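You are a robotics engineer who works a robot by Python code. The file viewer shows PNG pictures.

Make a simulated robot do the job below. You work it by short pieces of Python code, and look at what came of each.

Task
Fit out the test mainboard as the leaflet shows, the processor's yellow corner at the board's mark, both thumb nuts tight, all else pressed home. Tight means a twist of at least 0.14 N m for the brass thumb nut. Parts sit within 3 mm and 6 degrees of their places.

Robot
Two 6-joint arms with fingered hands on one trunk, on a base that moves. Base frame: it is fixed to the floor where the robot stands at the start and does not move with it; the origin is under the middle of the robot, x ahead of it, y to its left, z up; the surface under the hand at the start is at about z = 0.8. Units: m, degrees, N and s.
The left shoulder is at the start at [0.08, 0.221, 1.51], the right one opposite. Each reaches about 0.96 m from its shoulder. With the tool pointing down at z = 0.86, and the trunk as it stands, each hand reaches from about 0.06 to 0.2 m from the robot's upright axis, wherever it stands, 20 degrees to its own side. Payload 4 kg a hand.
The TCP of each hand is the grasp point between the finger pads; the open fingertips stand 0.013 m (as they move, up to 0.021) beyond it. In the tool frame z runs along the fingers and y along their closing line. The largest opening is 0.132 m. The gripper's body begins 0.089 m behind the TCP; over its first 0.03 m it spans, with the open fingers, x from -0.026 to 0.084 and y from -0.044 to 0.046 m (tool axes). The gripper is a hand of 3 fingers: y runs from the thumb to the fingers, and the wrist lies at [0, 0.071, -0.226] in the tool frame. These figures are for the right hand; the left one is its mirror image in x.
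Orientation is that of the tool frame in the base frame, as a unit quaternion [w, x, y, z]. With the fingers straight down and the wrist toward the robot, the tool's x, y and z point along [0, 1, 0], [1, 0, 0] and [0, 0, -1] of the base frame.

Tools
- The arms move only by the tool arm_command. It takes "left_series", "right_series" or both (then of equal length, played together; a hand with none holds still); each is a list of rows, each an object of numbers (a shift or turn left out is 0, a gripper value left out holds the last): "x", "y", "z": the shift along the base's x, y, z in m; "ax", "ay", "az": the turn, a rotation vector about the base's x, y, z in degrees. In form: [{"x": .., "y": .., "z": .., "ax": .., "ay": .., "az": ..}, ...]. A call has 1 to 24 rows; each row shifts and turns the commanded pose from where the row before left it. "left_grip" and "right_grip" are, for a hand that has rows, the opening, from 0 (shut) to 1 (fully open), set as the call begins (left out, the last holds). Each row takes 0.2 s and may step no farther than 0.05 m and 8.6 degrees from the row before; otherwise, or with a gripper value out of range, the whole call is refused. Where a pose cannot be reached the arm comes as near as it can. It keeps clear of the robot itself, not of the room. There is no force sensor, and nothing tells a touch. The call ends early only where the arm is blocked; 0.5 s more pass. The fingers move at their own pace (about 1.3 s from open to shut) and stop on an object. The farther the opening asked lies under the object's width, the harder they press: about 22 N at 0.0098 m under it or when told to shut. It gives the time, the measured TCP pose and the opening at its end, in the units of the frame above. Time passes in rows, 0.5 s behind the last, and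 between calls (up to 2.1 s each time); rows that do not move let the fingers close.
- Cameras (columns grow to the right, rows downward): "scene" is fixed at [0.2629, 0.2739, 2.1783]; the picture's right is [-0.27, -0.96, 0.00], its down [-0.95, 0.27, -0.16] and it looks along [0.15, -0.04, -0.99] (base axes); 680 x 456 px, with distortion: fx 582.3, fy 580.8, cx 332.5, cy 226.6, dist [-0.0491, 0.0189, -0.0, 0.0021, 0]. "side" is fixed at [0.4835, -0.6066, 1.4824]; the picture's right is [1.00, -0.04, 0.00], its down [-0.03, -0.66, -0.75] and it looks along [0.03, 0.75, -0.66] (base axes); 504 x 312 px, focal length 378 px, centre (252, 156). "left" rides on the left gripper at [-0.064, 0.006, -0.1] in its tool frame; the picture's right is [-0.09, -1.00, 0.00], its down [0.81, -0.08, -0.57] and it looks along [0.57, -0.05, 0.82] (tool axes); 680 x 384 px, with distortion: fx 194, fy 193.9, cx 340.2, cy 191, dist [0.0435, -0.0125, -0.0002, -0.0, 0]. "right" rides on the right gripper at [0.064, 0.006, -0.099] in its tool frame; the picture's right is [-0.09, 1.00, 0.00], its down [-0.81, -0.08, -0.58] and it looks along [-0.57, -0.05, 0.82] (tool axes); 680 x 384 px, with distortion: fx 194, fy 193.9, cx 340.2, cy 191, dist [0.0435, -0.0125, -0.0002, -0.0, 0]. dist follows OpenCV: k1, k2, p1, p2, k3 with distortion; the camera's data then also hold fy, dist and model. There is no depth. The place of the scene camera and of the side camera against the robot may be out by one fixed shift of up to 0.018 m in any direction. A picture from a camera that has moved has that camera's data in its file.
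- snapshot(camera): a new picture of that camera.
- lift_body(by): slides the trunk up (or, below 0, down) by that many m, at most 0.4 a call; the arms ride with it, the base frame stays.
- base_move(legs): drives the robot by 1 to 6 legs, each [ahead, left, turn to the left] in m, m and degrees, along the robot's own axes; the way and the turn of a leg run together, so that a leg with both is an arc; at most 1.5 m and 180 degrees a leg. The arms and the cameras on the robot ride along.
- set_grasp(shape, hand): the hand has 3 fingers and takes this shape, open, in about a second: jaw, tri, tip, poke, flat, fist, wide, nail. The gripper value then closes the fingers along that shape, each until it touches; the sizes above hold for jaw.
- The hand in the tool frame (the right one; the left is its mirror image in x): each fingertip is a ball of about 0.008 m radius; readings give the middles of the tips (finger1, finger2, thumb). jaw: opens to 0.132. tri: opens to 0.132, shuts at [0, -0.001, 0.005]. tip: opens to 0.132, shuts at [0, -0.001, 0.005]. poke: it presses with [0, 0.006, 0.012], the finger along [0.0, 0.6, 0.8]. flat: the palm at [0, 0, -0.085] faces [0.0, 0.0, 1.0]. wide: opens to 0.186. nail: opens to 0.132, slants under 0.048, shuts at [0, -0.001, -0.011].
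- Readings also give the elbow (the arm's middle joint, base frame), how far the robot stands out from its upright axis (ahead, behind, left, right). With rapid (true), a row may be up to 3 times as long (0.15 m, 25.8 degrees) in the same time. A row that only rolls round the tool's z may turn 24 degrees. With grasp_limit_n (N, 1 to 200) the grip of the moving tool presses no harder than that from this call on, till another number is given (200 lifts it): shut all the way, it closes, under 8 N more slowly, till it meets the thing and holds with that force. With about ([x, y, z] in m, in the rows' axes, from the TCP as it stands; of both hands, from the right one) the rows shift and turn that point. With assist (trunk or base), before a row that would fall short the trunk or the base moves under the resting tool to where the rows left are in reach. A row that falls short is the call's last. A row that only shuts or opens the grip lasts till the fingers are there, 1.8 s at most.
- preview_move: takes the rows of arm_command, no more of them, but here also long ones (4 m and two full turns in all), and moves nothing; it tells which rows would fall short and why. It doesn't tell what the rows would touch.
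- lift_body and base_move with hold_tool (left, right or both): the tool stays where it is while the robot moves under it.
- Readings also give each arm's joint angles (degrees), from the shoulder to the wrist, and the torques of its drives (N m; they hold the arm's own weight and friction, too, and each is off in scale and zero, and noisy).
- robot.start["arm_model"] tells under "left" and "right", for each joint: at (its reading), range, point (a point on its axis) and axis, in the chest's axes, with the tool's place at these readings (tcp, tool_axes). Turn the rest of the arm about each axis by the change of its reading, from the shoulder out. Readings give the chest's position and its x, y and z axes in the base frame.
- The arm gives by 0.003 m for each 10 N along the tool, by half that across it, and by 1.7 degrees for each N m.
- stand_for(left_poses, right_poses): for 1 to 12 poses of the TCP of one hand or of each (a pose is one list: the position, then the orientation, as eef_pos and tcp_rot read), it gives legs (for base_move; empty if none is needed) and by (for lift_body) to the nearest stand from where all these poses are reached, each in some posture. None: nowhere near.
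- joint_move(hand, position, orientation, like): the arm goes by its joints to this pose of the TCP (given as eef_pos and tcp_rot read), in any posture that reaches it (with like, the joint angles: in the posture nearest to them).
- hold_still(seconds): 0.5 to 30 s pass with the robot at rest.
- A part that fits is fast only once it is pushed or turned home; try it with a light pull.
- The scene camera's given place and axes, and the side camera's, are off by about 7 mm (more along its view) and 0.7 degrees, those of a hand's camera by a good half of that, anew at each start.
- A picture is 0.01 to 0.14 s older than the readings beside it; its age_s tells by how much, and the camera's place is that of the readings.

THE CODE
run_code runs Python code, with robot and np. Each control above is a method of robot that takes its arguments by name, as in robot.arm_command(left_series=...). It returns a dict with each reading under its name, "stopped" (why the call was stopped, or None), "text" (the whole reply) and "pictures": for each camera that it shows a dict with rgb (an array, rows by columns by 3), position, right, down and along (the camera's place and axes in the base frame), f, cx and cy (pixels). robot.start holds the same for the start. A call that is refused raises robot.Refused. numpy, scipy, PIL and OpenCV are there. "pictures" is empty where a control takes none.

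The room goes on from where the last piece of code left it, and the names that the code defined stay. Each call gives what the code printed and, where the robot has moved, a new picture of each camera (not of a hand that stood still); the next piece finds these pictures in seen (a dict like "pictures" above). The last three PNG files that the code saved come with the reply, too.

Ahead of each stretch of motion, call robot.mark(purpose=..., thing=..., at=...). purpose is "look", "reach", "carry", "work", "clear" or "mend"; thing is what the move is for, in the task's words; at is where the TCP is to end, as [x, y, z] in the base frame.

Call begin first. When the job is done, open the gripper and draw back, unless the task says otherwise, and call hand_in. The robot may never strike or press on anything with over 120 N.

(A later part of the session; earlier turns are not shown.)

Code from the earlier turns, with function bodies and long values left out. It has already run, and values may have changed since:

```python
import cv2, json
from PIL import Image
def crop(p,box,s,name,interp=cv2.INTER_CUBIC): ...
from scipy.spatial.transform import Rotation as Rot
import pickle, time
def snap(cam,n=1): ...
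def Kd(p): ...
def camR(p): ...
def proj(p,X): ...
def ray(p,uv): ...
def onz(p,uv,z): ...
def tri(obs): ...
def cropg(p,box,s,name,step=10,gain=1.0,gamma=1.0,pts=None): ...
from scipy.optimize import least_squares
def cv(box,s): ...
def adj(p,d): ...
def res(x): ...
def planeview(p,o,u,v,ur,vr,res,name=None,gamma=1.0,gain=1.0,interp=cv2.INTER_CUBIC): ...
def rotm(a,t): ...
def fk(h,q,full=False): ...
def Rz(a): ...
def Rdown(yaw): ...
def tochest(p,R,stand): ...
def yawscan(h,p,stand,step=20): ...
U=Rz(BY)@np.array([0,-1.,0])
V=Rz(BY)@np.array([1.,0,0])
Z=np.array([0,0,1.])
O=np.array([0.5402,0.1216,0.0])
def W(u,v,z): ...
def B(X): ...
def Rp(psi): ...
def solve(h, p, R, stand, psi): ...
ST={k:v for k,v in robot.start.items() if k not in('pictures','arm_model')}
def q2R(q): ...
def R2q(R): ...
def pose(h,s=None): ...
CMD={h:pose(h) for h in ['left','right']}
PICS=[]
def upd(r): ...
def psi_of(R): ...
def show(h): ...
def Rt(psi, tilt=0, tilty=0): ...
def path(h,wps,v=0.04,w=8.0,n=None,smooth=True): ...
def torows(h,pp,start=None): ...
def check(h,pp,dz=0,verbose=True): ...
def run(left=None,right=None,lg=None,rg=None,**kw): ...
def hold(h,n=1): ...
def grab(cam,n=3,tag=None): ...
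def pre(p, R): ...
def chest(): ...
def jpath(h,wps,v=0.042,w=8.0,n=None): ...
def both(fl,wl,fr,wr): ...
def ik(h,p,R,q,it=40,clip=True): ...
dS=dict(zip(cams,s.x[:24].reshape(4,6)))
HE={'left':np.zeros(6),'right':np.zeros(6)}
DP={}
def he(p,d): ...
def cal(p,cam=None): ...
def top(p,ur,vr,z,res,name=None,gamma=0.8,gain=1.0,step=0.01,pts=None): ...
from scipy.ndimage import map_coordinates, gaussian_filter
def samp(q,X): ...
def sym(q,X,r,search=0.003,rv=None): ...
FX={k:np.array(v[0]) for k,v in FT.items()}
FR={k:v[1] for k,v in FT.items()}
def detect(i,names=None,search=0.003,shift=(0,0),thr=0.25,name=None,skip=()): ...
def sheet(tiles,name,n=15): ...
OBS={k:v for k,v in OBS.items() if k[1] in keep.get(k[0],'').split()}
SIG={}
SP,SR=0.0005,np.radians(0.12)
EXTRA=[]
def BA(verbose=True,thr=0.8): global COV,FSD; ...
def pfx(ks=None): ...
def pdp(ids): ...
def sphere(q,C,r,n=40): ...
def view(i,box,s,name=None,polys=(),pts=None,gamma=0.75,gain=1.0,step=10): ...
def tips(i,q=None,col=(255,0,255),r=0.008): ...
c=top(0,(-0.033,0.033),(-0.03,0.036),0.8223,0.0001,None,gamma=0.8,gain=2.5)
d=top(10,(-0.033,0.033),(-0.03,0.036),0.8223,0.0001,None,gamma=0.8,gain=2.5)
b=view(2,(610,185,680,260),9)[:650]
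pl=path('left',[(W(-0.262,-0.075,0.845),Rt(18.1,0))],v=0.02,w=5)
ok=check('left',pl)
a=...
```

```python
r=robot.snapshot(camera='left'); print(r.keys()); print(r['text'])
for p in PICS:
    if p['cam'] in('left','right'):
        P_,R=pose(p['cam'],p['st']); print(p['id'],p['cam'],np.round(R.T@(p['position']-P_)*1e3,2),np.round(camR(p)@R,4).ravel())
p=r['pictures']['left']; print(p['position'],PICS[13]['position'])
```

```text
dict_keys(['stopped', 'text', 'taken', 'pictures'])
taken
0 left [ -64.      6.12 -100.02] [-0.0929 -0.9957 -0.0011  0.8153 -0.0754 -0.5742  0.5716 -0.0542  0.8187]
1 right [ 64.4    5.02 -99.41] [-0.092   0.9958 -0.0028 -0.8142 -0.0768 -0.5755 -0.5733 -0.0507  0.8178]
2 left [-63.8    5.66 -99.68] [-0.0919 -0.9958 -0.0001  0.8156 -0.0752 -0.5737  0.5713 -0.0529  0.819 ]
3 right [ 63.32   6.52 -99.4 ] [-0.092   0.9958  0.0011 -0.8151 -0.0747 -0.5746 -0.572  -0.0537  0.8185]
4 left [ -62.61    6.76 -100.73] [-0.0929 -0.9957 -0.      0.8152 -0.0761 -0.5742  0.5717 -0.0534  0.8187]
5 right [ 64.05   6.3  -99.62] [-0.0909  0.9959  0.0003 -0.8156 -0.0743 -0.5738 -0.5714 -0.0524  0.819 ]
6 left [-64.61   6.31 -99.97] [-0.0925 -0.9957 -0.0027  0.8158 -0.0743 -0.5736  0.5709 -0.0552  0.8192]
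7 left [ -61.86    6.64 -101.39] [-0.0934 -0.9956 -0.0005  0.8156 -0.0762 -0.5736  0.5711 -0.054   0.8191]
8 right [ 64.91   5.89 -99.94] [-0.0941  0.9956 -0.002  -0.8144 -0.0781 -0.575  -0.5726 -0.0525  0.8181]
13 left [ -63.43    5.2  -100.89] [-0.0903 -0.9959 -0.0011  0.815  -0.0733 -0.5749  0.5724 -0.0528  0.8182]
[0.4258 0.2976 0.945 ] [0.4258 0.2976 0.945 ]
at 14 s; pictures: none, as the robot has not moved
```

```python
def orth(M): u,s_,vt=np.linalg.svd(M); return u@vt
CT={}
for h in ['left','right']:
    Rs=[camR(p)@pose(h,p['st'])[1] for p in PICS if p['cam']==h]
    CT[h]=(np.array([-0.064,0.006,-0.0998]) if h=='left' else np.array([0.064,0.006,-0.0995]),orth(np.mean(Rs,0)))
WF=0.5
def fuse(p):
    h=p['cam']
    if h not in CT: return
    if 'pos0' not in p: p['pos0']=np.array(p['position']); p['R0']=camR(p)
    P_,R=pose(h,p['st']); p['position']=(1-WF)*p['pos0']+WF*(P_+R@CT[h][0])
    p['right'],p['down'],p['along']=orth((1-WF)*p['R0']+WF*CT[h][1]@R.T)
for p in PICS: fuse(p)
def grab(cam,n=3,tag=None):
    p=snap(cam,n); p['cam']=cam; p['st']=dict(ST); p['tag']=tag; p['id']=len(PICS); PICS.append(p); fuse(p)
    pickle.dump(p,open('pic%03d.pkl'%p['id'],'wb')); return p['id']
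def toolcam(i):
    p=PICS[i]; h=p['cam']; q=dict(p); q['position']=CT[h][0].copy(); q['right'],q['down'],q['along']=CT[h][1]; return he(q,HE[h])
def tcp_of(i):
    q=cal(i); t=toolcam(i); R=camR(q).T@camR(t); return q['position']-R@t['position'],R
def tips(i,col=(255,0,255),r=0.008):
    p=PICS[i]; h=p['cam']; return [(sphere(toolcam(i),np.array(t),r),col) for t in p['st'][h+'_fingertips']]
def edgepts(q,A,Bp,nrm,n=9,half=0.002,ch=None,sign=0,frac=(0.15,0.85),sm=1.0):
    out=[]; s_=np.linspace(-half,half,41); d=(Bp-A)/np.linalg.norm(Bp-A); L=np.linalg.norm(Bp-A)*(frac[1]-frac[0])/n
    for t in np.linspace(*frac,n):
        X=A+(Bp-A)*t+s_[:,None,None]*nrm+np.linspace(-L/2,L/2,5)[None,:,None]*d
        I,ok=samp(q,X); I=I.mean(1); f=I@np.array(ch if ch is not None else [1/3,1/3,1/3])
        g=np.gradient(gaussian_filter(f,sm*2)); g=g*sign if sign else np.abs(g)
        k=np.argmax(g[2:-2])+2; m=np.clip(g-0.5*g[k],0,None); lo=k; hi=k
        while lo>0 and m[lo-1]>0: lo-=1
        while hi<40 and m[hi+1]>0: hi+=1
        out.append(A+(Bp-A)*t+nrm*(m[lo:hi+1]@s_[lo:hi+1]/max(m[lo:hi+1].sum(),1e-9)))
    return np.array(out)
def fitrect(q,c,yaw,w,h,z,half=0.002,ch=None,sign=0,sides=(0,1,2,3),frac=(0.15,0.85),fixwh=False,fr=None):
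    o,ex,ey,ez=fr or (O,U,V,Z)
    x=np.array([c[0],c[1],np.radians(yaw),w,h])
    for it in range(2):
        PTS=[]
        for k in sides:
            a=x[2]+k*np.pi/2; nr=ex*np.cos(a)+ey*np.sin(a); tg=-ex*np.sin(a)+ey*np.cos(a); dd,ll_=(x[3],x[4]) if k%2==0 else (x[4],x[3])
            M=o+ex*x[0]+ey*x[1]+ez*z+nr*dd/2
            E=edgepts(q,M-tg*ll_/2,M+tg*ll_/2,nr,half=half,ch=ch,sign=sign,frac=frac)-o; PTS.append((k,np.c_[E@ex,E@ey]))
        def rs(y): return np.concatenate([((E-y[:2])@[np.cos(y[2]+k*np.pi/2),np.sin(y[2]+k*np.pi/2)]-y[3+k%2]/2)*1e3 for k,E in PTS]+[(y[3:]-[w,h])*(1e5 if fixwh else 1)])
        so=least_squares(rs,x,loss='soft_l1',f_scale=0.15); x=so.x
    cs=[o+ez*z+ex*(x[0]+a*np.cos(x[2])-b*np.sin(x[2]))+ey*(x[1]+a*np.sin(x[2])+b*np.cos(x[2])) for a,b in np.array([[1,1],[-1,1],[-1,-1],[1,-1]])*x[3:]/2]
    return np.r_[x[:2]*1e3,np.degrees(x[2]),x[3:]*1e3,np.sqrt(np.mean(so.fun**2))],np.array(cs)
def addobs(i,k,uv,sig=0.3,z=None):
    OBS[(i,k)]=np.array(uv,float); SIG[(i,k)]=sig
    if k not in FX: FX[k]=B(onz(cal(i),np.array(uv,float),z))
for i in [6,7,13]:
    OBS.pop((i,'cpu'),None)
    x,cs=fitrect(cal(i),(-.263,-.0755),18,.031,.031,0.819,ch=[1,0,0],sign=-1,sides=(0,1,2,3)); print(i,'IHS',x)
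    for k,c in enumerate(cs): addobs(i,'ihs%d'%k,proj(cal(i),c),0.5,z=0.819)
    addobs(i,'cpu',proj(cal(i),cs.mean(0)),0.3)
    x,cs=fitrect(cal(i),(-.263,-.0755),18,.0375,.0375,0.816,ch=[-1,1,0],sign=-1,half=0.0015); print(i,'sub',x)
FR['bat']=0.004; FR['hsL']=0.004; FX['hsL']=np.array([-.2768,.0505,.808])
T=[]
for i in [6,7,13,4,2,9,11]: T+=detect(i,['bat','hsL'] if i not in(4,2) else ['bat'],search=0.0015)
T+=detect(12,['hsL'],search=0.0015)
sheet(T,'a.png')
BA(); pfx(['cpu','ihs0','ihs1','ihs2','ihs3','bat','hsL','hsR','sock']); pdp([0,2,4,6,7,13])
a=view(13,(260,125,440,215),7,None,tips(13)); b=view(7,(240,120,460,210),5.727,None,tips(7))
Image.fromarray(np.vstack([a,b[:,:a.shape[1]]])).save('b.png')
```

```text
6 IHS [-262.9369  -75.5497   17.884    32.1197   30.4155    0.0651]
6 sub [-262.9586  -75.3978   17.9399   37.7065   37.7748    0.0995]
7 IHS [-261.6665  -75.2617   17.7756   31.2107   30.1221    0.0751]
7 sub [-262.0342  -75.0685   18.0367   37.376    37.5069    0.0804]
13 IHS [-262.4623  -74.207    18.0005   31.6324   30.0247    0.0636]
13 sub [-262.5252  -74.4768   18.0893   37.0891   36.7808    0.084 ]
6 left bat(-0.4,-0.3|0.00) hsL(-1.1,-0.8|0.01)
7 left bat(0.3,0.0|0.01) hsL(-0.2,-1.0|0.01)
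13 left bat(-0.5,1.0|0.01) hsL(-1.0,-0.7|0.05)
4 left bat(1.8,-0.0|0.01)
2 left bat(-0.1,-0.1|0.00)
9 scene bat(0.3,-1.1|0.03) hsL(0.0,-0.5|0.05)
11 scene bat(0.3,-1.0|0.03) hsL(0.0,-0.5|0.05)
12 scene hsL(0.0,-0.5|0.05)
cost 52.0 nobs 286
left HE mm [-5.11  1.08  2.42] deg [-0.01 -0.12 -0.16] sd [1.12 1.38 1.27] [0.18 0.15 0.12]
right HE mm [-2.67 -0.96  1.68] deg [-0.01 -0.12  0.29] sd [1.39 1.55 1.46] [0.23 0.19 0.18]
big: []
cpu [-264.5  -75.9  816.7] [1.5 1.2 1.5] | ihs0 [-254.1  -56.3  816.1] [1.7 1.2 2.8] | ihs1 [-284.3  -66.2  817. ] [2.  1.3 2.7] | ihs2 [-275.   -95.4  816.7] [1.8 1.3 2.5] | ihs3 [-244.6  -85.6  816. ] [1.5 1.2 2.4] | bat [-208.   -64.1  815.9] [1.3 1.1 1.4] | hsL [-279.    49.4  807.8] [1.5 1.4 1.8] | hsR [-176.1   65.7  806.5] [1.4 1.2 1.5] | sock [ -1.3   2.  820.6] [1.1 0.9 1.4] | 
0 start dp uvz [-0.05 -0.13  0.09] deg [ 0.01  0.05 -0.01]
2 lifted dp uvz [-0.04  0.04  0.09] deg [ 0.01 -0.05  0.04]
4 L1 dp uvz [ 0.1   0.35 -0.23] deg [-0.04 -0.02  0.05]
6 L2a dp uvz [-0.28  0.42 -0.23] deg [ 0.04 -0.08  0.01]
7 L2b dp uvz [ 0.08 -0.24  0.12] deg [-0.03  0.07 -0.02]
13 cpu hover dp uvz [ 0.18 -0.26  0.26] deg [-0.01 -0.01 -0.06]
at 14 s; pictures: a.png, b.png
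```

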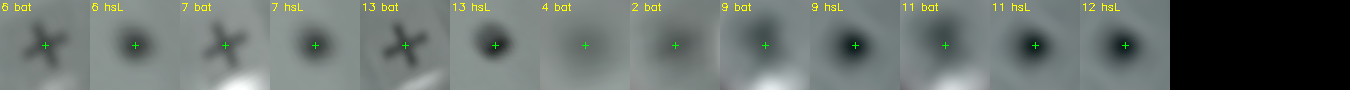

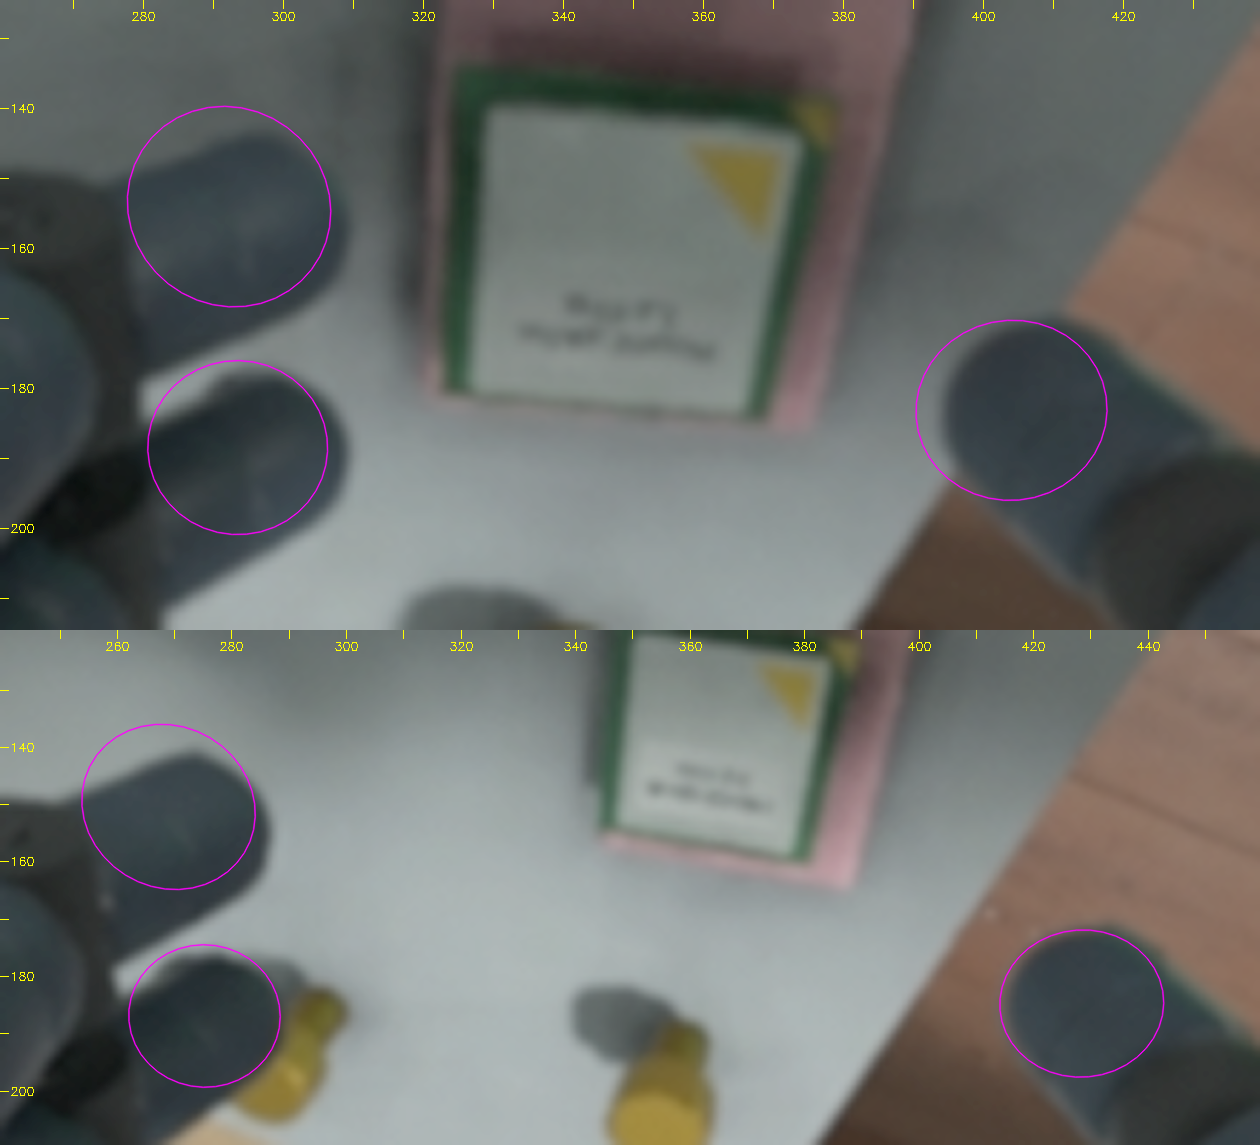

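```python
TIPOBS={'left':[(np.array([0,0,0.0045]),proj(toolcam(13),np.array([0,0,0.0045]))+[2.4,1.0],np.array([0.6,1.2]))],'right':[]}
BASRC='''
def BA(verbose=True,thr=0.8):
    ids=sorted({i for i,k in OBS if PICS[i]['cam'] in('left','right')}); nm=sorted({k for i,k in OBS})
    o1=24; o2=o1+6*len(ids); ci={'scene':0,'side':1,'left':2,'right':3}; idx={i:j for j,i in enumerate(ids)}
    x0=np.r_[dS['scene'],dS['side'],HE['left'],HE['right'],np.concatenate([DP.get(i,np.zeros(6)) for i in ids]),np.concatenate([FX[k] for k in nm])]
    byp={}
    for (i,k) in OBS: byp.setdefault(i,[]).append(k)
    ni={k:j for j,k in enumerate(nm)}; X00=x0[o2:].copy(); UVZ=np.array([U,V,Z])
    def camof(x,i):
        p=PICS[i]; c=ci[p['cam']]; d=x[6*c:6*c+6]
        if c<2: return adj(p,d)
        j=idx[i]; return adj(he(p,d),x[o1+6*j:o1+6*j+6])
    UV={i:np.array([OBS[(i,k)] for k in ks]) for i,ks in byp.items()}; SG={i:np.array([SIG.get((i,k),0.25) for k in ks])[:,None] for i,ks in byp.items()}
    def rp(x,i): return proj(camof(x,i),O+x[o2:].reshape(-1,3)[[ni[k] for k in byp[i]]]@UVZ)-UV[i]
    def rob(r): return np.sign(r)*np.sqrt(8*(np.sqrt(1+r*r/4)-1))
    EX=[e for e in EXTRA if all(k in ni for k,a,c in e[0])]
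    def ex(x):
        X=x[o2:].reshape(-1,3); return np.array([(sum(c*X[ni[k],a] for k,a,c in terms)-val)/sg for terms,val,sg in EX])
    def tp(x):
        r=[]
        for h,i in [('left',0),('right',1)]:
            q=dict(PICS[i]); q['position']=CT[h][0].copy(); q['right'],q['down'],q['along']=CT[h][1]; q=he(q,x[6*ci[h]:6*ci[h]+6])
            for X,uv,sg in TIPOBS[h]: r+=list((proj(q,X)-uv)/sg)
        return np.array(r)
    pw=np.r_[np.tile([0.012]*3+[np.radians(0.7)]*3,2),np.tile([0.003]*3+[np.radians(0.35)]*3,2),np.tile([SP]*3+[SR]*3,len(ids))]
    def res(x): return np.concatenate([rob(rp(x,i)/SG[i]).ravel() for i in byp]+[x[:o2]/pw,(x[o2:]-X00)/0.02,ex(x),tp(x)])
    def jac(x):
        J=np.zeros((len(r0),len(x))); row=0; h=1e-6
        for i in byp:
            f=lambda y:rob(rp(y,i)/SG[i]).ravel(); b=f(x); n=len(b); c=ci[PICS[i]['cam']]
            cols=list(range(6*c,6*c+6))+(list(range(o1+6*idx[i],o1+6*idx[i]+6)) if c>1 else [])
            for cc in cols:
                y=x.copy(); y[cc]+=h; J[row:row+n,cc]=(f(y)-b)/h
            for a in range(3):
                y=x.copy(); y[o2+a::3]+=h; dd=(f(y)-b)/h
                for m,k in enumerate(byp[i]): J[row+2*m:row+2*m+2,o2+3*ni[k]+a]=dd[2*m:2*m+2]
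            row+=n
        J[row:row+o2,:o2]=np.diag(1/pw); row+=o2; n=len(x)-o2; J[row:row+n,o2:]=np.eye(n)/0.02; row+=n
        for terms,val,sg in EX:
            for k,a,c in terms: J[row,o2+3*ni[k]+a]+=c/sg
            row+=1
        b=tp(x)
        for cc in range(12,24):
            y=x.copy(); y[cc]+=h; J[row:,cc]=(tp(y)-b)/h
        return J
    x=x0.copy(); r0=res(x); r=r0
    for it in range(8):
        J=jac(x); H=J.T@J; dx=-np.linalg.solve(H,J.T@r); st=1.0
        while st>0.01:
            r2=res(x+st*dx)
            if r2@r2<=r@r: break
            st/=2
        x=x+st*dx; dn=r@r-r2@r2; r=r2
        if dn<0.02: break
    sd=np.sqrt(np.diag(np.linalg.inv(H)))
    dS['scene'],dS['side'],HE['left'],HE['right']=x[:24].reshape(4,6).copy()
    for j,i in enumerate(ids): DP[i]=x[o1+6*j:o1+6*j+6].copy()
    for k in nm: FX[k]=x[o2+3*ni[k]:o2+3*ni[k]+3].copy()
    global FSD; FSD={k:sd[o2+3*ni[k]:o2+3*ni[k]+3] for k in nm}
    if verbose:
        print('cost',round(r@r,1),'nobs',2*len(OBS),'tip',np.round(tp(x),1))
        for c,h in [(2,'left'),(3,'right')]: print(h,'HE mm',np.round(HE[h][:3]*1e3,2),'deg',np.round(np.degrees(HE[h][3:]),2),'sd',np.round(sd[6*c:6*c+3]*1e3,2),np.round(np.degrees(sd[6*c+3:6*c+6]),2))
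        print('big:',[(i,k,np.round(e,1).tolist()) for i in byp for k,e in zip(byp[i],rp(x,i)) if np.abs(e).max()>thr])
'''
exec(BASRC)
for k in ['screwFR','screwNL','screwNR']: EXTRA.append(([(k,2,1),('screwFL',2,-1)],0,0.0002))
for k in ['chipA','chipB','chipD','chipE','chipF']: EXTRA.append(([(k,2,1),('screwFL',2,-1)],0,0.0008))
EXTRA.append(([('hsL',2,1),('hsR',2,-1)],0,0.0002))
for k in range(4): EXTRA.append(([('ihs%d'%k,2,1),('cpu',2,-1)],0,0.0002))
BA(); pfx(['cpu','bat','hsL','hsR','sock','screwFL','tabNL','smatFR'])
for zs in [0.8135,0.8145,0.8155]:
    for i in [6,7,13]:
        x,cs=fitrect(cal(i),FX['cpu'],18,.0375,.0375,zs,ch=[-1,1,0],sign=-1,half=0.0015); print(zs,i,'sub',x)
print(B(tcp_of(13)[0]))
```

```text
cost 56.8 nobs 286 tip [-0.4 -0.4]
left HE mm [-6.35  0.53  2.25] deg [-0.1  -0.18 -0.04] sd [0.4  0.71 1.18] [0.15 0.12 0.1 ]
right HE mm [-2.06 -0.54  1.97] deg [ 0.09 -0.18  0.38] sd [1.14 1.48 1.17] [0.22 0.15 0.16]
big: []
cpu [-264.7  -74.5  817.1] [1.  0.6 1.4] | bat [-208.2  -62.8  816.8] [0.9 0.5 1.2] | hsL [-279.2   51.1  807.4] [1.1 0.7 1.3] | hsR [-176.2   66.9  807.4] [1.  0.5 1.3] | sock [ -1.5   2.9 820.8] [0.7 0.5 1.3] | screwFL [-91.2 131.5 818.8] [0.9 0.5 1.3] | tabNL [-409.  -135.2  800.4] [1.7 1.  1.9] | smatFR [-191.9  -29.5  802.1] [1.2 0.8 1.6] | 
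0.8135 6 sub [-264.9328  -74.4372   17.9111   38.1941   38.253     0.0985]
0.8135 7 sub [-265.077   -74.3164   17.9631   38.0755   38.1145    0.089 ]
0.8135 13 sub [-265.0284  -74.8558   17.8784   38.0097   37.5931    0.0867]
0.8145 6 sub [-264.588   -74.4233   17.9033   37.9967   38.0455    0.0992]
0.8145 7 sub [-264.7237  -74.2909   17.9542   37.8638   37.9192    0.0885]
0.8145 13 sub [-264.5894  -74.6187   17.8777   37.7162   37.307     0.0857]
0.8155 6 sub [-264.2404  -74.4087   17.895    37.7841   37.836     0.0983]
0.8155 7 sub [-264.3671  -74.2676   17.9487   37.6462   37.7195    0.0869]
0.8155 13 sub [-264.1521  -74.3818   17.8758   37.4223   37.0201    0.0851]
[-0.2631 -0.0744  0.8453]
at 14 s; pictures: none, as the robot has not moved
```

```python
CMD['left']=tcp_of(13)
pl=path('left',[(W(-0.2645,-0.0744,0.8208),Rt(17.9,0))],v=0.012)
run(pl); show('left')
i=grab('left',tag='cpu at')
def cpuobs(i):
    x,cs=fitrect(cal(i),FX['cpu'],18,.031,.031,FX['cpu'][2],ch=[1,0,0],sign=-1,half=0.003); print(i,'IHS',x)
    for k,c in enumerate(cs): addobs(i,'ihs%d'%k,proj(cal(i),c),0.5)
    addobs(i,'cpu',proj(cal(i),cs.mean(0)),0.3)
cpuobs(i); T=detect(i,['bat','hsL'],search=0.002); BA(); pfx(['cpu','bat']); print(B(tcp_of(i)[0])); pdp([13,i])
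view(i,(260,110,440,230),7,'a.png',tips(i));
```

```text
left t 14.9 uvz [-0.264  -0.0753  0.8213] psi 17.8 zax [ 0.007  -0.0043] w 0.0518 
   meas-cmd mm [ 0.5 -0.9  0.5] rot [-0.46  0.1  -0.12] q [15.9, -9.5, 0.0, 78.8, 1.5, -109.6, 1.7] tq [2.08, 6.27, -0.76, 5.93, -0.2, -0.51, 0.24] 
   tips [[-0.0122, 0.0339, 0.0047], [0.0119, 0.0344, 0.0051], [0.0005, -0.0344, 0.0039]] chest [0.2061, -0.0075, 1.5786]
14 IHS [-265.0691  -75.0126   17.6501   32.4437   30.6564    0.0669]
14 left bat(-0.2,-0.3|0.00) hsL(-0.9,0.4|0.07)
cost 59.1 nobs 300 tip [-0.3 -0.3]
left HE mm [-6.41  0.38  2.1 ] deg [-0.14 -0.17 -0.03] sd [0.4  0.69 1.13] [0.14 0.12 0.1 ]
right HE mm [-1.94 -0.52  1.9 ] deg [ 0.09 -0.19  0.37] sd [1.13 1.46 1.15] [0.22 0.15 0.16]
big: []
cpu [-264.5  -74.5  817.5] [0.9 0.6 1.2] | bat [-208.2  -62.8  817.1] [0.8 0.5 1.1] | 
[-0.2642 -0.0745  0.8206]
13 cpu hover dp uvz [ 0.14 -0.46  0.66] deg [ 0.02 -0.   -0.06]
14 cpu at dp uvz [ 0.05  0.17 -0.37] deg [-0.05  0.02 -0.06]
at 15 s; pictures: scene, left, side, a.png
```

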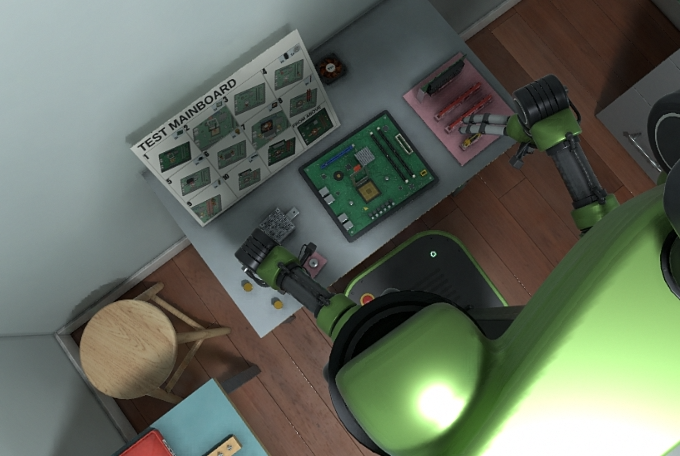

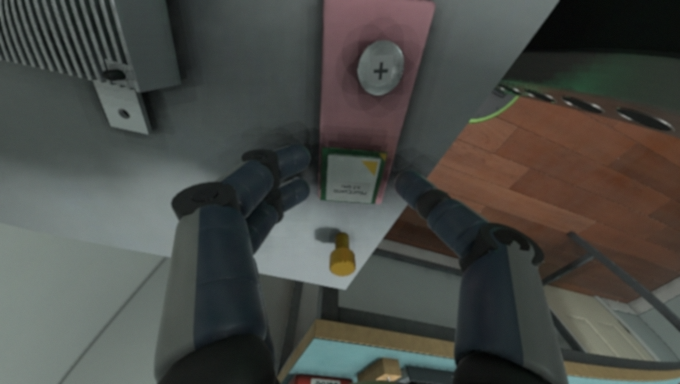

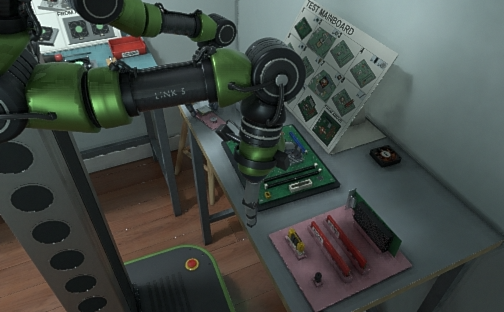

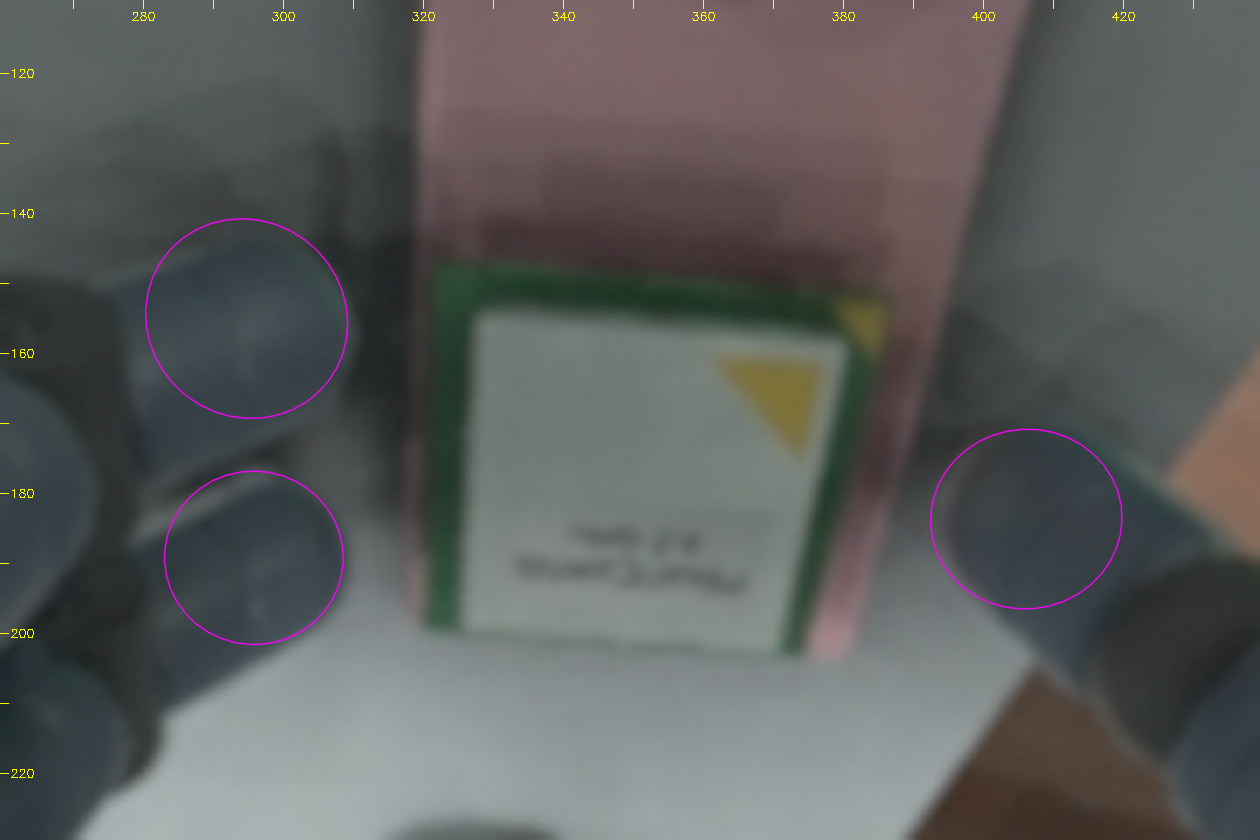

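```python
run(hold('left',1),lg=0.0,grasp_limit_n=8); show('left')
i=grab('left',tag='cpu gripped')
def toolrect(i,z,w=.031,h=.031,c=(0,0),**kw):
    # fit in the tool frame; ex=tool x, ey=-tool y, plane at tool z
    return fitrect(toolcam(i),c,0,w,h,-z,fr=(np.zeros(3),np.array([1.,0,0]),np.array([0,-1.,0]),np.array([0,0,-1.])),**kw)
for j in [14,i]: print(toolrect(j,0.0031,ch=[1,0,0],sign=-1,half=0.003)[0])
view(i,(260,110,440,230),7,'a.png',tips(i));
```

```text
left t 16.4 uvz [-0.2629 -0.0754  0.822 ] psi 17.8 zax [ 0.007  -0.0043] w 0.0341 
   meas-cmd mm [ 1.6 -1.   1.2] rot [-0.46  0.1  -0.12] q [15.9, -9.5, 0.0, 78.9, 1.5, -109.7, 1.8] tq [1.73, 5.61, -0.57, 5.98, -0.1, -0.34, 0.27] 
   tips [[-0.0122, 0.0241, 0.0054], [0.0123, 0.024, 0.005], [0.0, -0.0249, 0.0028]] chest [0.2058, -0.0079, 1.5787]
[ 0.3711 -0.0685 -0.0267 32.3385 30.4334  0.0632]
[ 0.3749  1.2262  0.8559 32.3017 30.0671  0.1358]
at 16 s; pictures: scene, left, side, a.png
```

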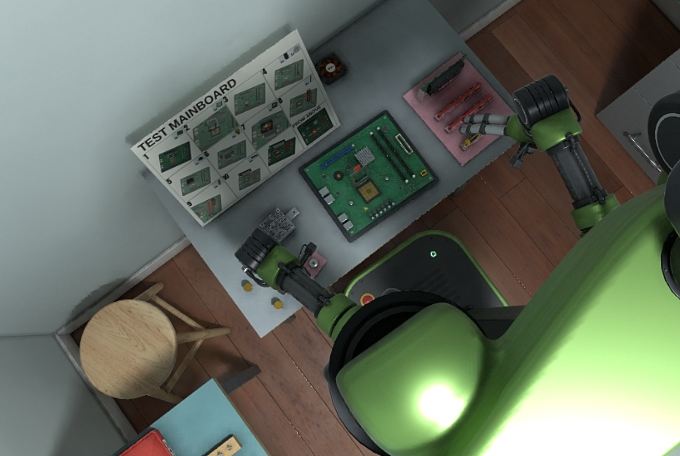

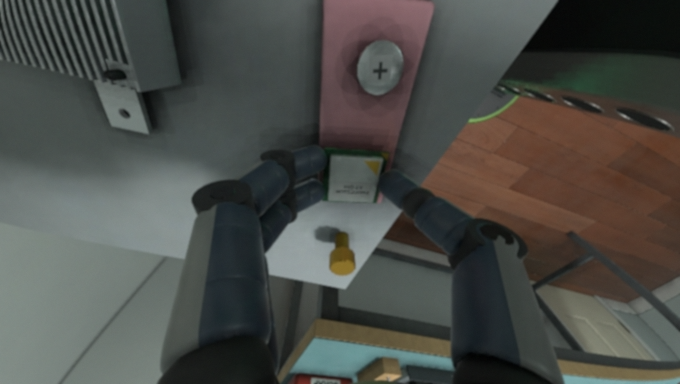

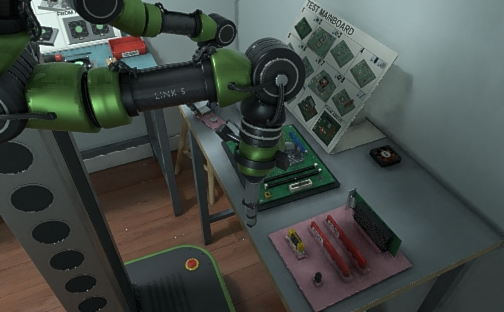

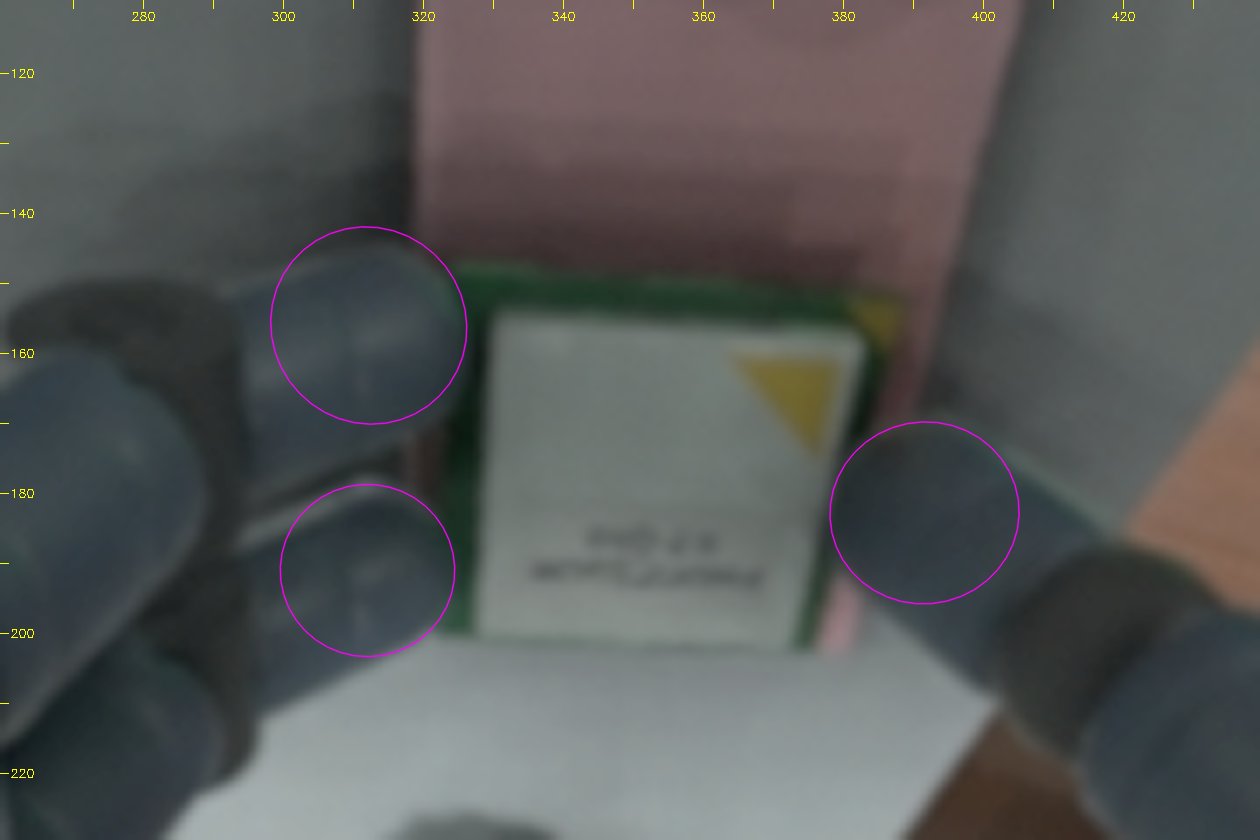

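```python
robot.mark(purpose='carry',thing='processor',at=W(-0.0015,0.003,0.832).tolist())
p,R=CMD['left']
run(path('left',[(p+Z*0.022,R)],v=0.008)); show('left')
i=grab('left',tag='cpu lifted')
print(toolrect(i,0.0031,ch=[1,0,0],sign=-1,half=0.003)[0])
view(i,(260,110,440,230),7,'a.png',tips(i));
```

```text
left t 17.8 uvz [-0.2633 -0.0743  0.8427] psi 17.8 zax [ 0.007  -0.0043] w 0.0268 
   meas-cmd mm [ 1.2  0.1 -0.1] rot [-0.46  0.1  -0.12] q [15.8, -11.0, 0.0, 84.2, 1.6, -113.4, 1.9] tq [2.33, 5.27, -0.36, 6.91, -0.12, -0.63, 0.26] 
   tips [[-0.0119, 0.018, 0.0031], [0.0126, 0.019, 0.0038], [0.0009, -0.0187, 0.0033]] chest [0.206, -0.0076, 1.5786]
[-2.2519 -1.924   8.1546 30.2516 27.2348  1.2672]
at 18 s; pictures: scene, left, side, a.png
```

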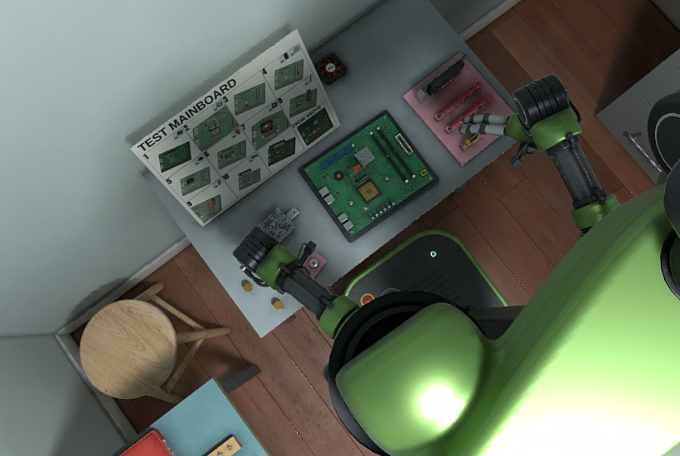

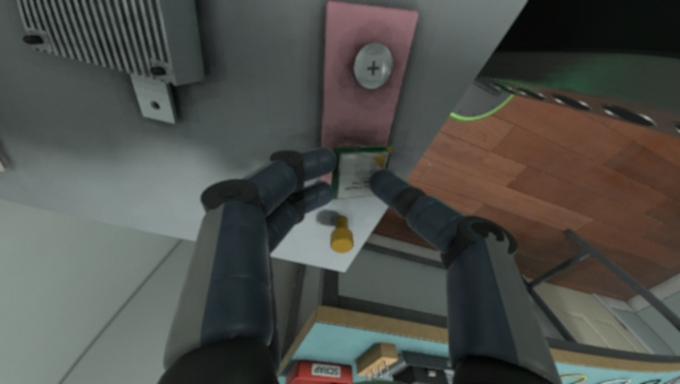

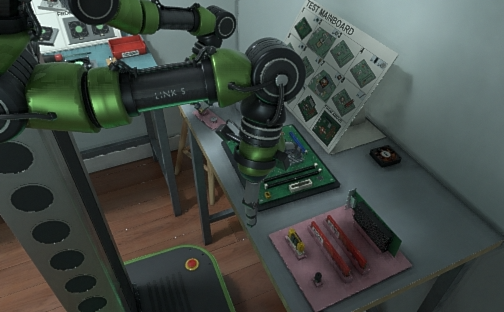

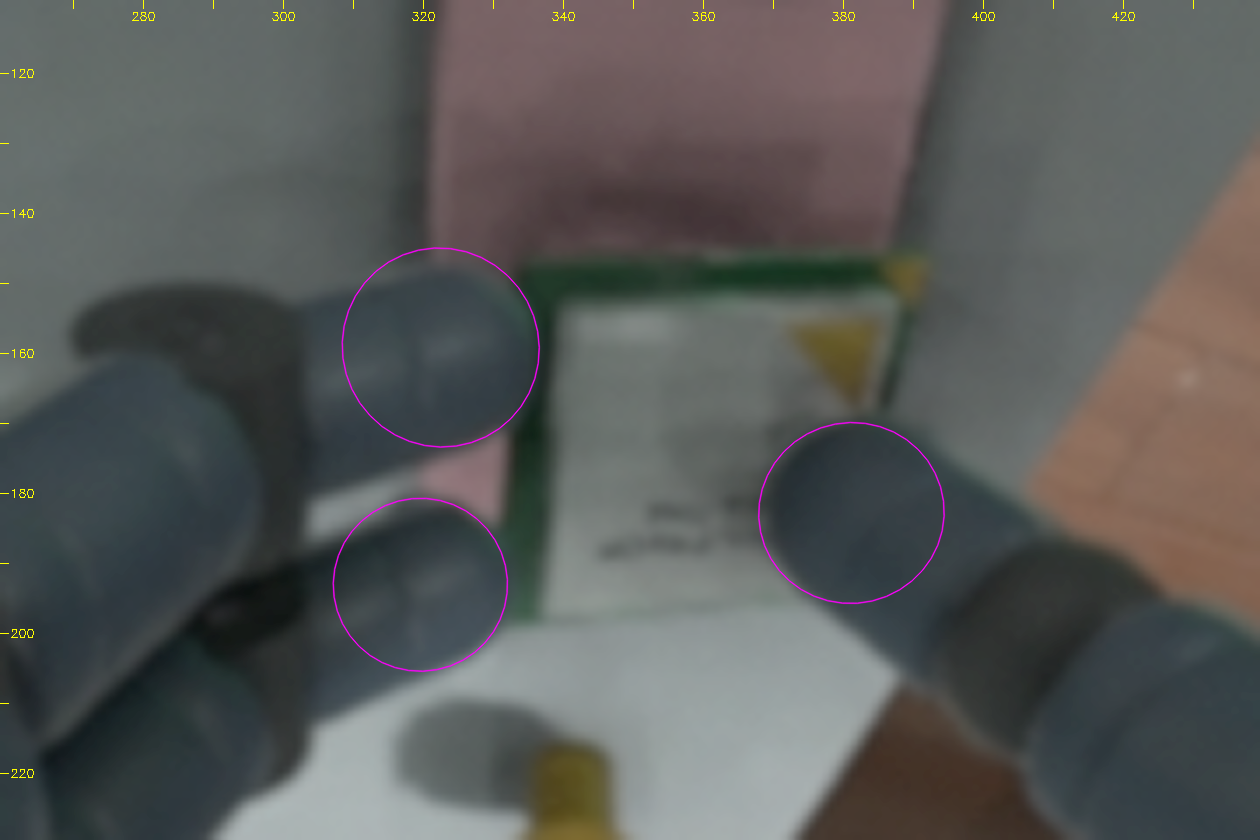

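```python
i2=grab('left',n=1,tag='cpu lifted 2')
print(np.abs(PICS[i2]['rgb'][140:205,325:395].astype(int)-PICS[16]['rgb'][140:205,325:395]).mean(),np.abs(PICS[i2]['rgb'][40:105,325:395].astype(int)-PICS[16]['rgb'][40:105,325:395]).mean())
view(i2,(300,125,410,215),11,'a.png',tips(i2),gamma=0.65);
view(14,(300,125,410,215),11,'b.png',tips(14),gamma=0.65);
```

```text
4.1906959706959706 5.054285714285714
at 18 s; pictures: a.png, b.png
```

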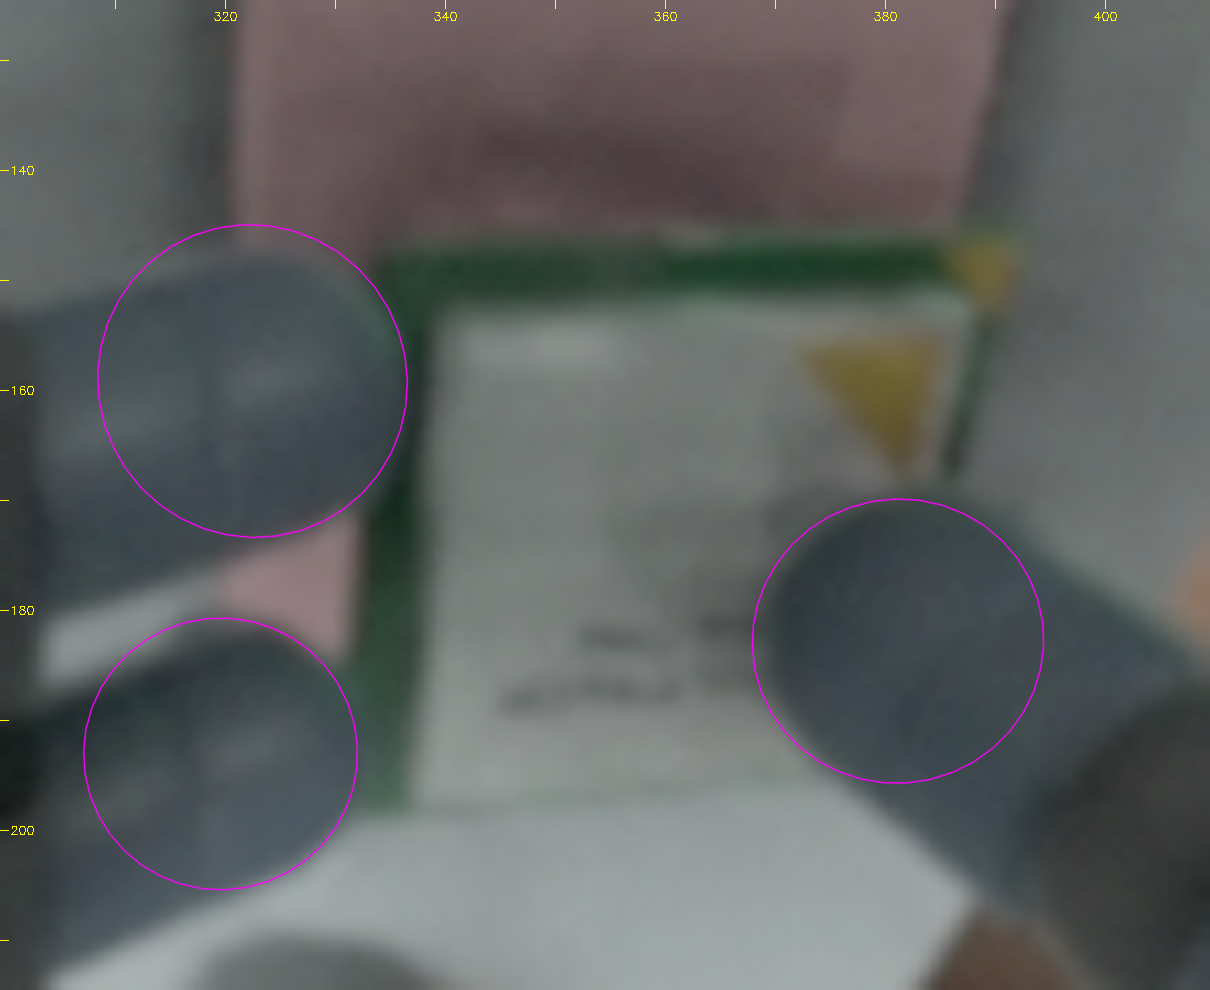

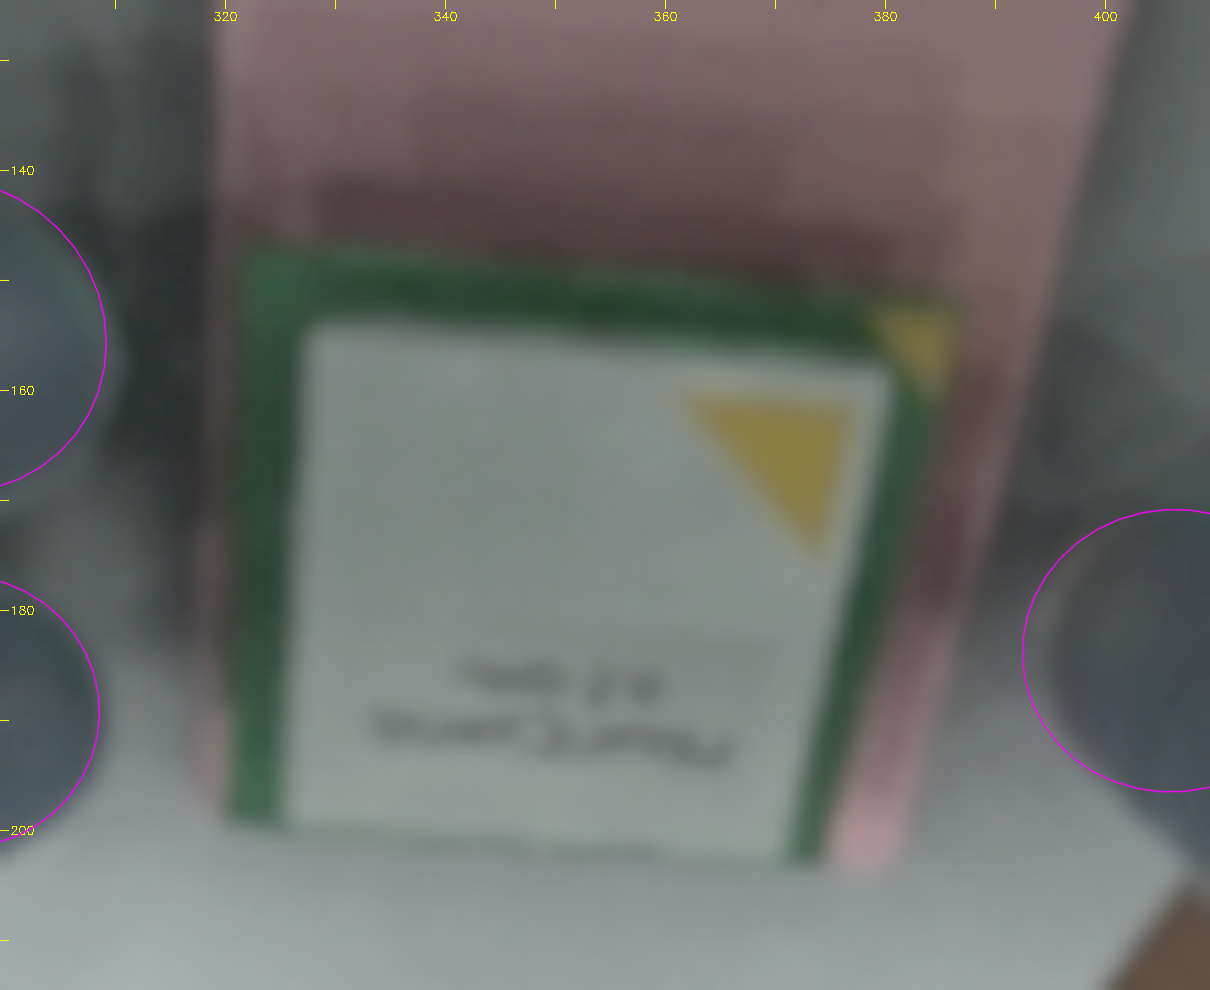

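```python
cc=cv((300,125),11)
def toolplane(i,uv,z):
    q=toolcam(i); r=ray(q,uv); return q['position']+r*((z-q['position'][2])/r[2])
ref=[((305,320),0.0052),((893,368),0.0052),((283,826),0.0031),((676,392),0.0031),((852,410),0.0031),((820,562),0.0031),((962,297),0.0062),((372,722),0.0031),((457,668),0.0031)]
new=[(436,312),(975,295),(410,808),(790,347),(945,332),(905,480),(1022,237),(497,705),(575,632)]
M=np.array([toolplane(14,cc(*u),z) for u,z in ref]); c0=np.array([0.0003,0.0001,0.006]); M=M-c0
def pnp(q,M,uv,x0):
    f=lambda x:(proj(q,M@Rot.from_rotvec(x[3:]).as_matrix().T+x[:3])-uv).ravel()
    so=least_squares(f,x0,x_scale=[1e-3]*3+[1e-2]*3); return so.x,so.fun
x,e=pnp(toolcam(i2),M,np.array([cc(*u) for u in new]),np.r_[c0,0,0,0]); print(x[:3]*1e3,np.degrees(x[3:]),np.round(e,1))
Rc=Rot.from_rotvec(x[3:]).as_matrix()
print('substrate corners (tool mm)',(np.array([[1,1,0],[-1,1,0],[1,-1,0],[-1,-1,0]])*0.01875@Rc.T+x[:3])*1e3)
print('tips in cpu frame',(np.array(ST['left_fingertips'])-x[:3])@Rc*1e3)
```

```text
[ 0.0937 -6.1212 11.7916] [-14.7914  -0.2835  -0.0201] [ 0.2  0.2 -0.6  0.2 -0.2  0.3 -0.1 -0.4 -0.2  0.8  0.3  0.6  0.3 -1.1 -0.  -0.7  0.3  0.1]
substrate corners (tool mm) [[ 18.8619  12.0128   7.0973]
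 [-18.6376  12.002    6.9122]
 [ 18.8251 -24.2445  16.6711]
 [-18.6744 -24.2553  16.4859]]
tips in cpu frame [[-12.0296  25.5291  -2.1872]
 [ 12.4739  26.3413  -1.3738]
 [  0.7607  -9.9932 -11.4254]]
at 18 s; pictures: none, as the robot has not moved
```

```python
upd(robot.hold_still(seconds=3)); show('left')
i3=grab('left',n=2,tag='cpu lifted 3')
view(i3,(300,125,410,215),11,'a.png',tips(i3),gamma=0.65);
```

```text
left t 20.8 uvz [-0.2634 -0.0742  0.8427] psi 17.8 zax [ 0.007  -0.0043] w 0.0 
   meas-cmd mm [ 1.1  0.2 -0.1] rot [-0.46  0.1  -0.12] q [15.8, -11.0, 0.0, 84.1, 1.6, -113.4, 1.9] tq [2.27, 5.62, -0.95, 6.67, -0.08, -0.63, 0.22] 
   tips [[-0.0115, 0.0041, 0.0041], [0.0122, 0.0038, 0.0039], [0.0007, -0.0042, 0.0033]] chest [0.206, -0.0076, 1.5786]
at 21 s; pictures: scene, left, side, a.png
```

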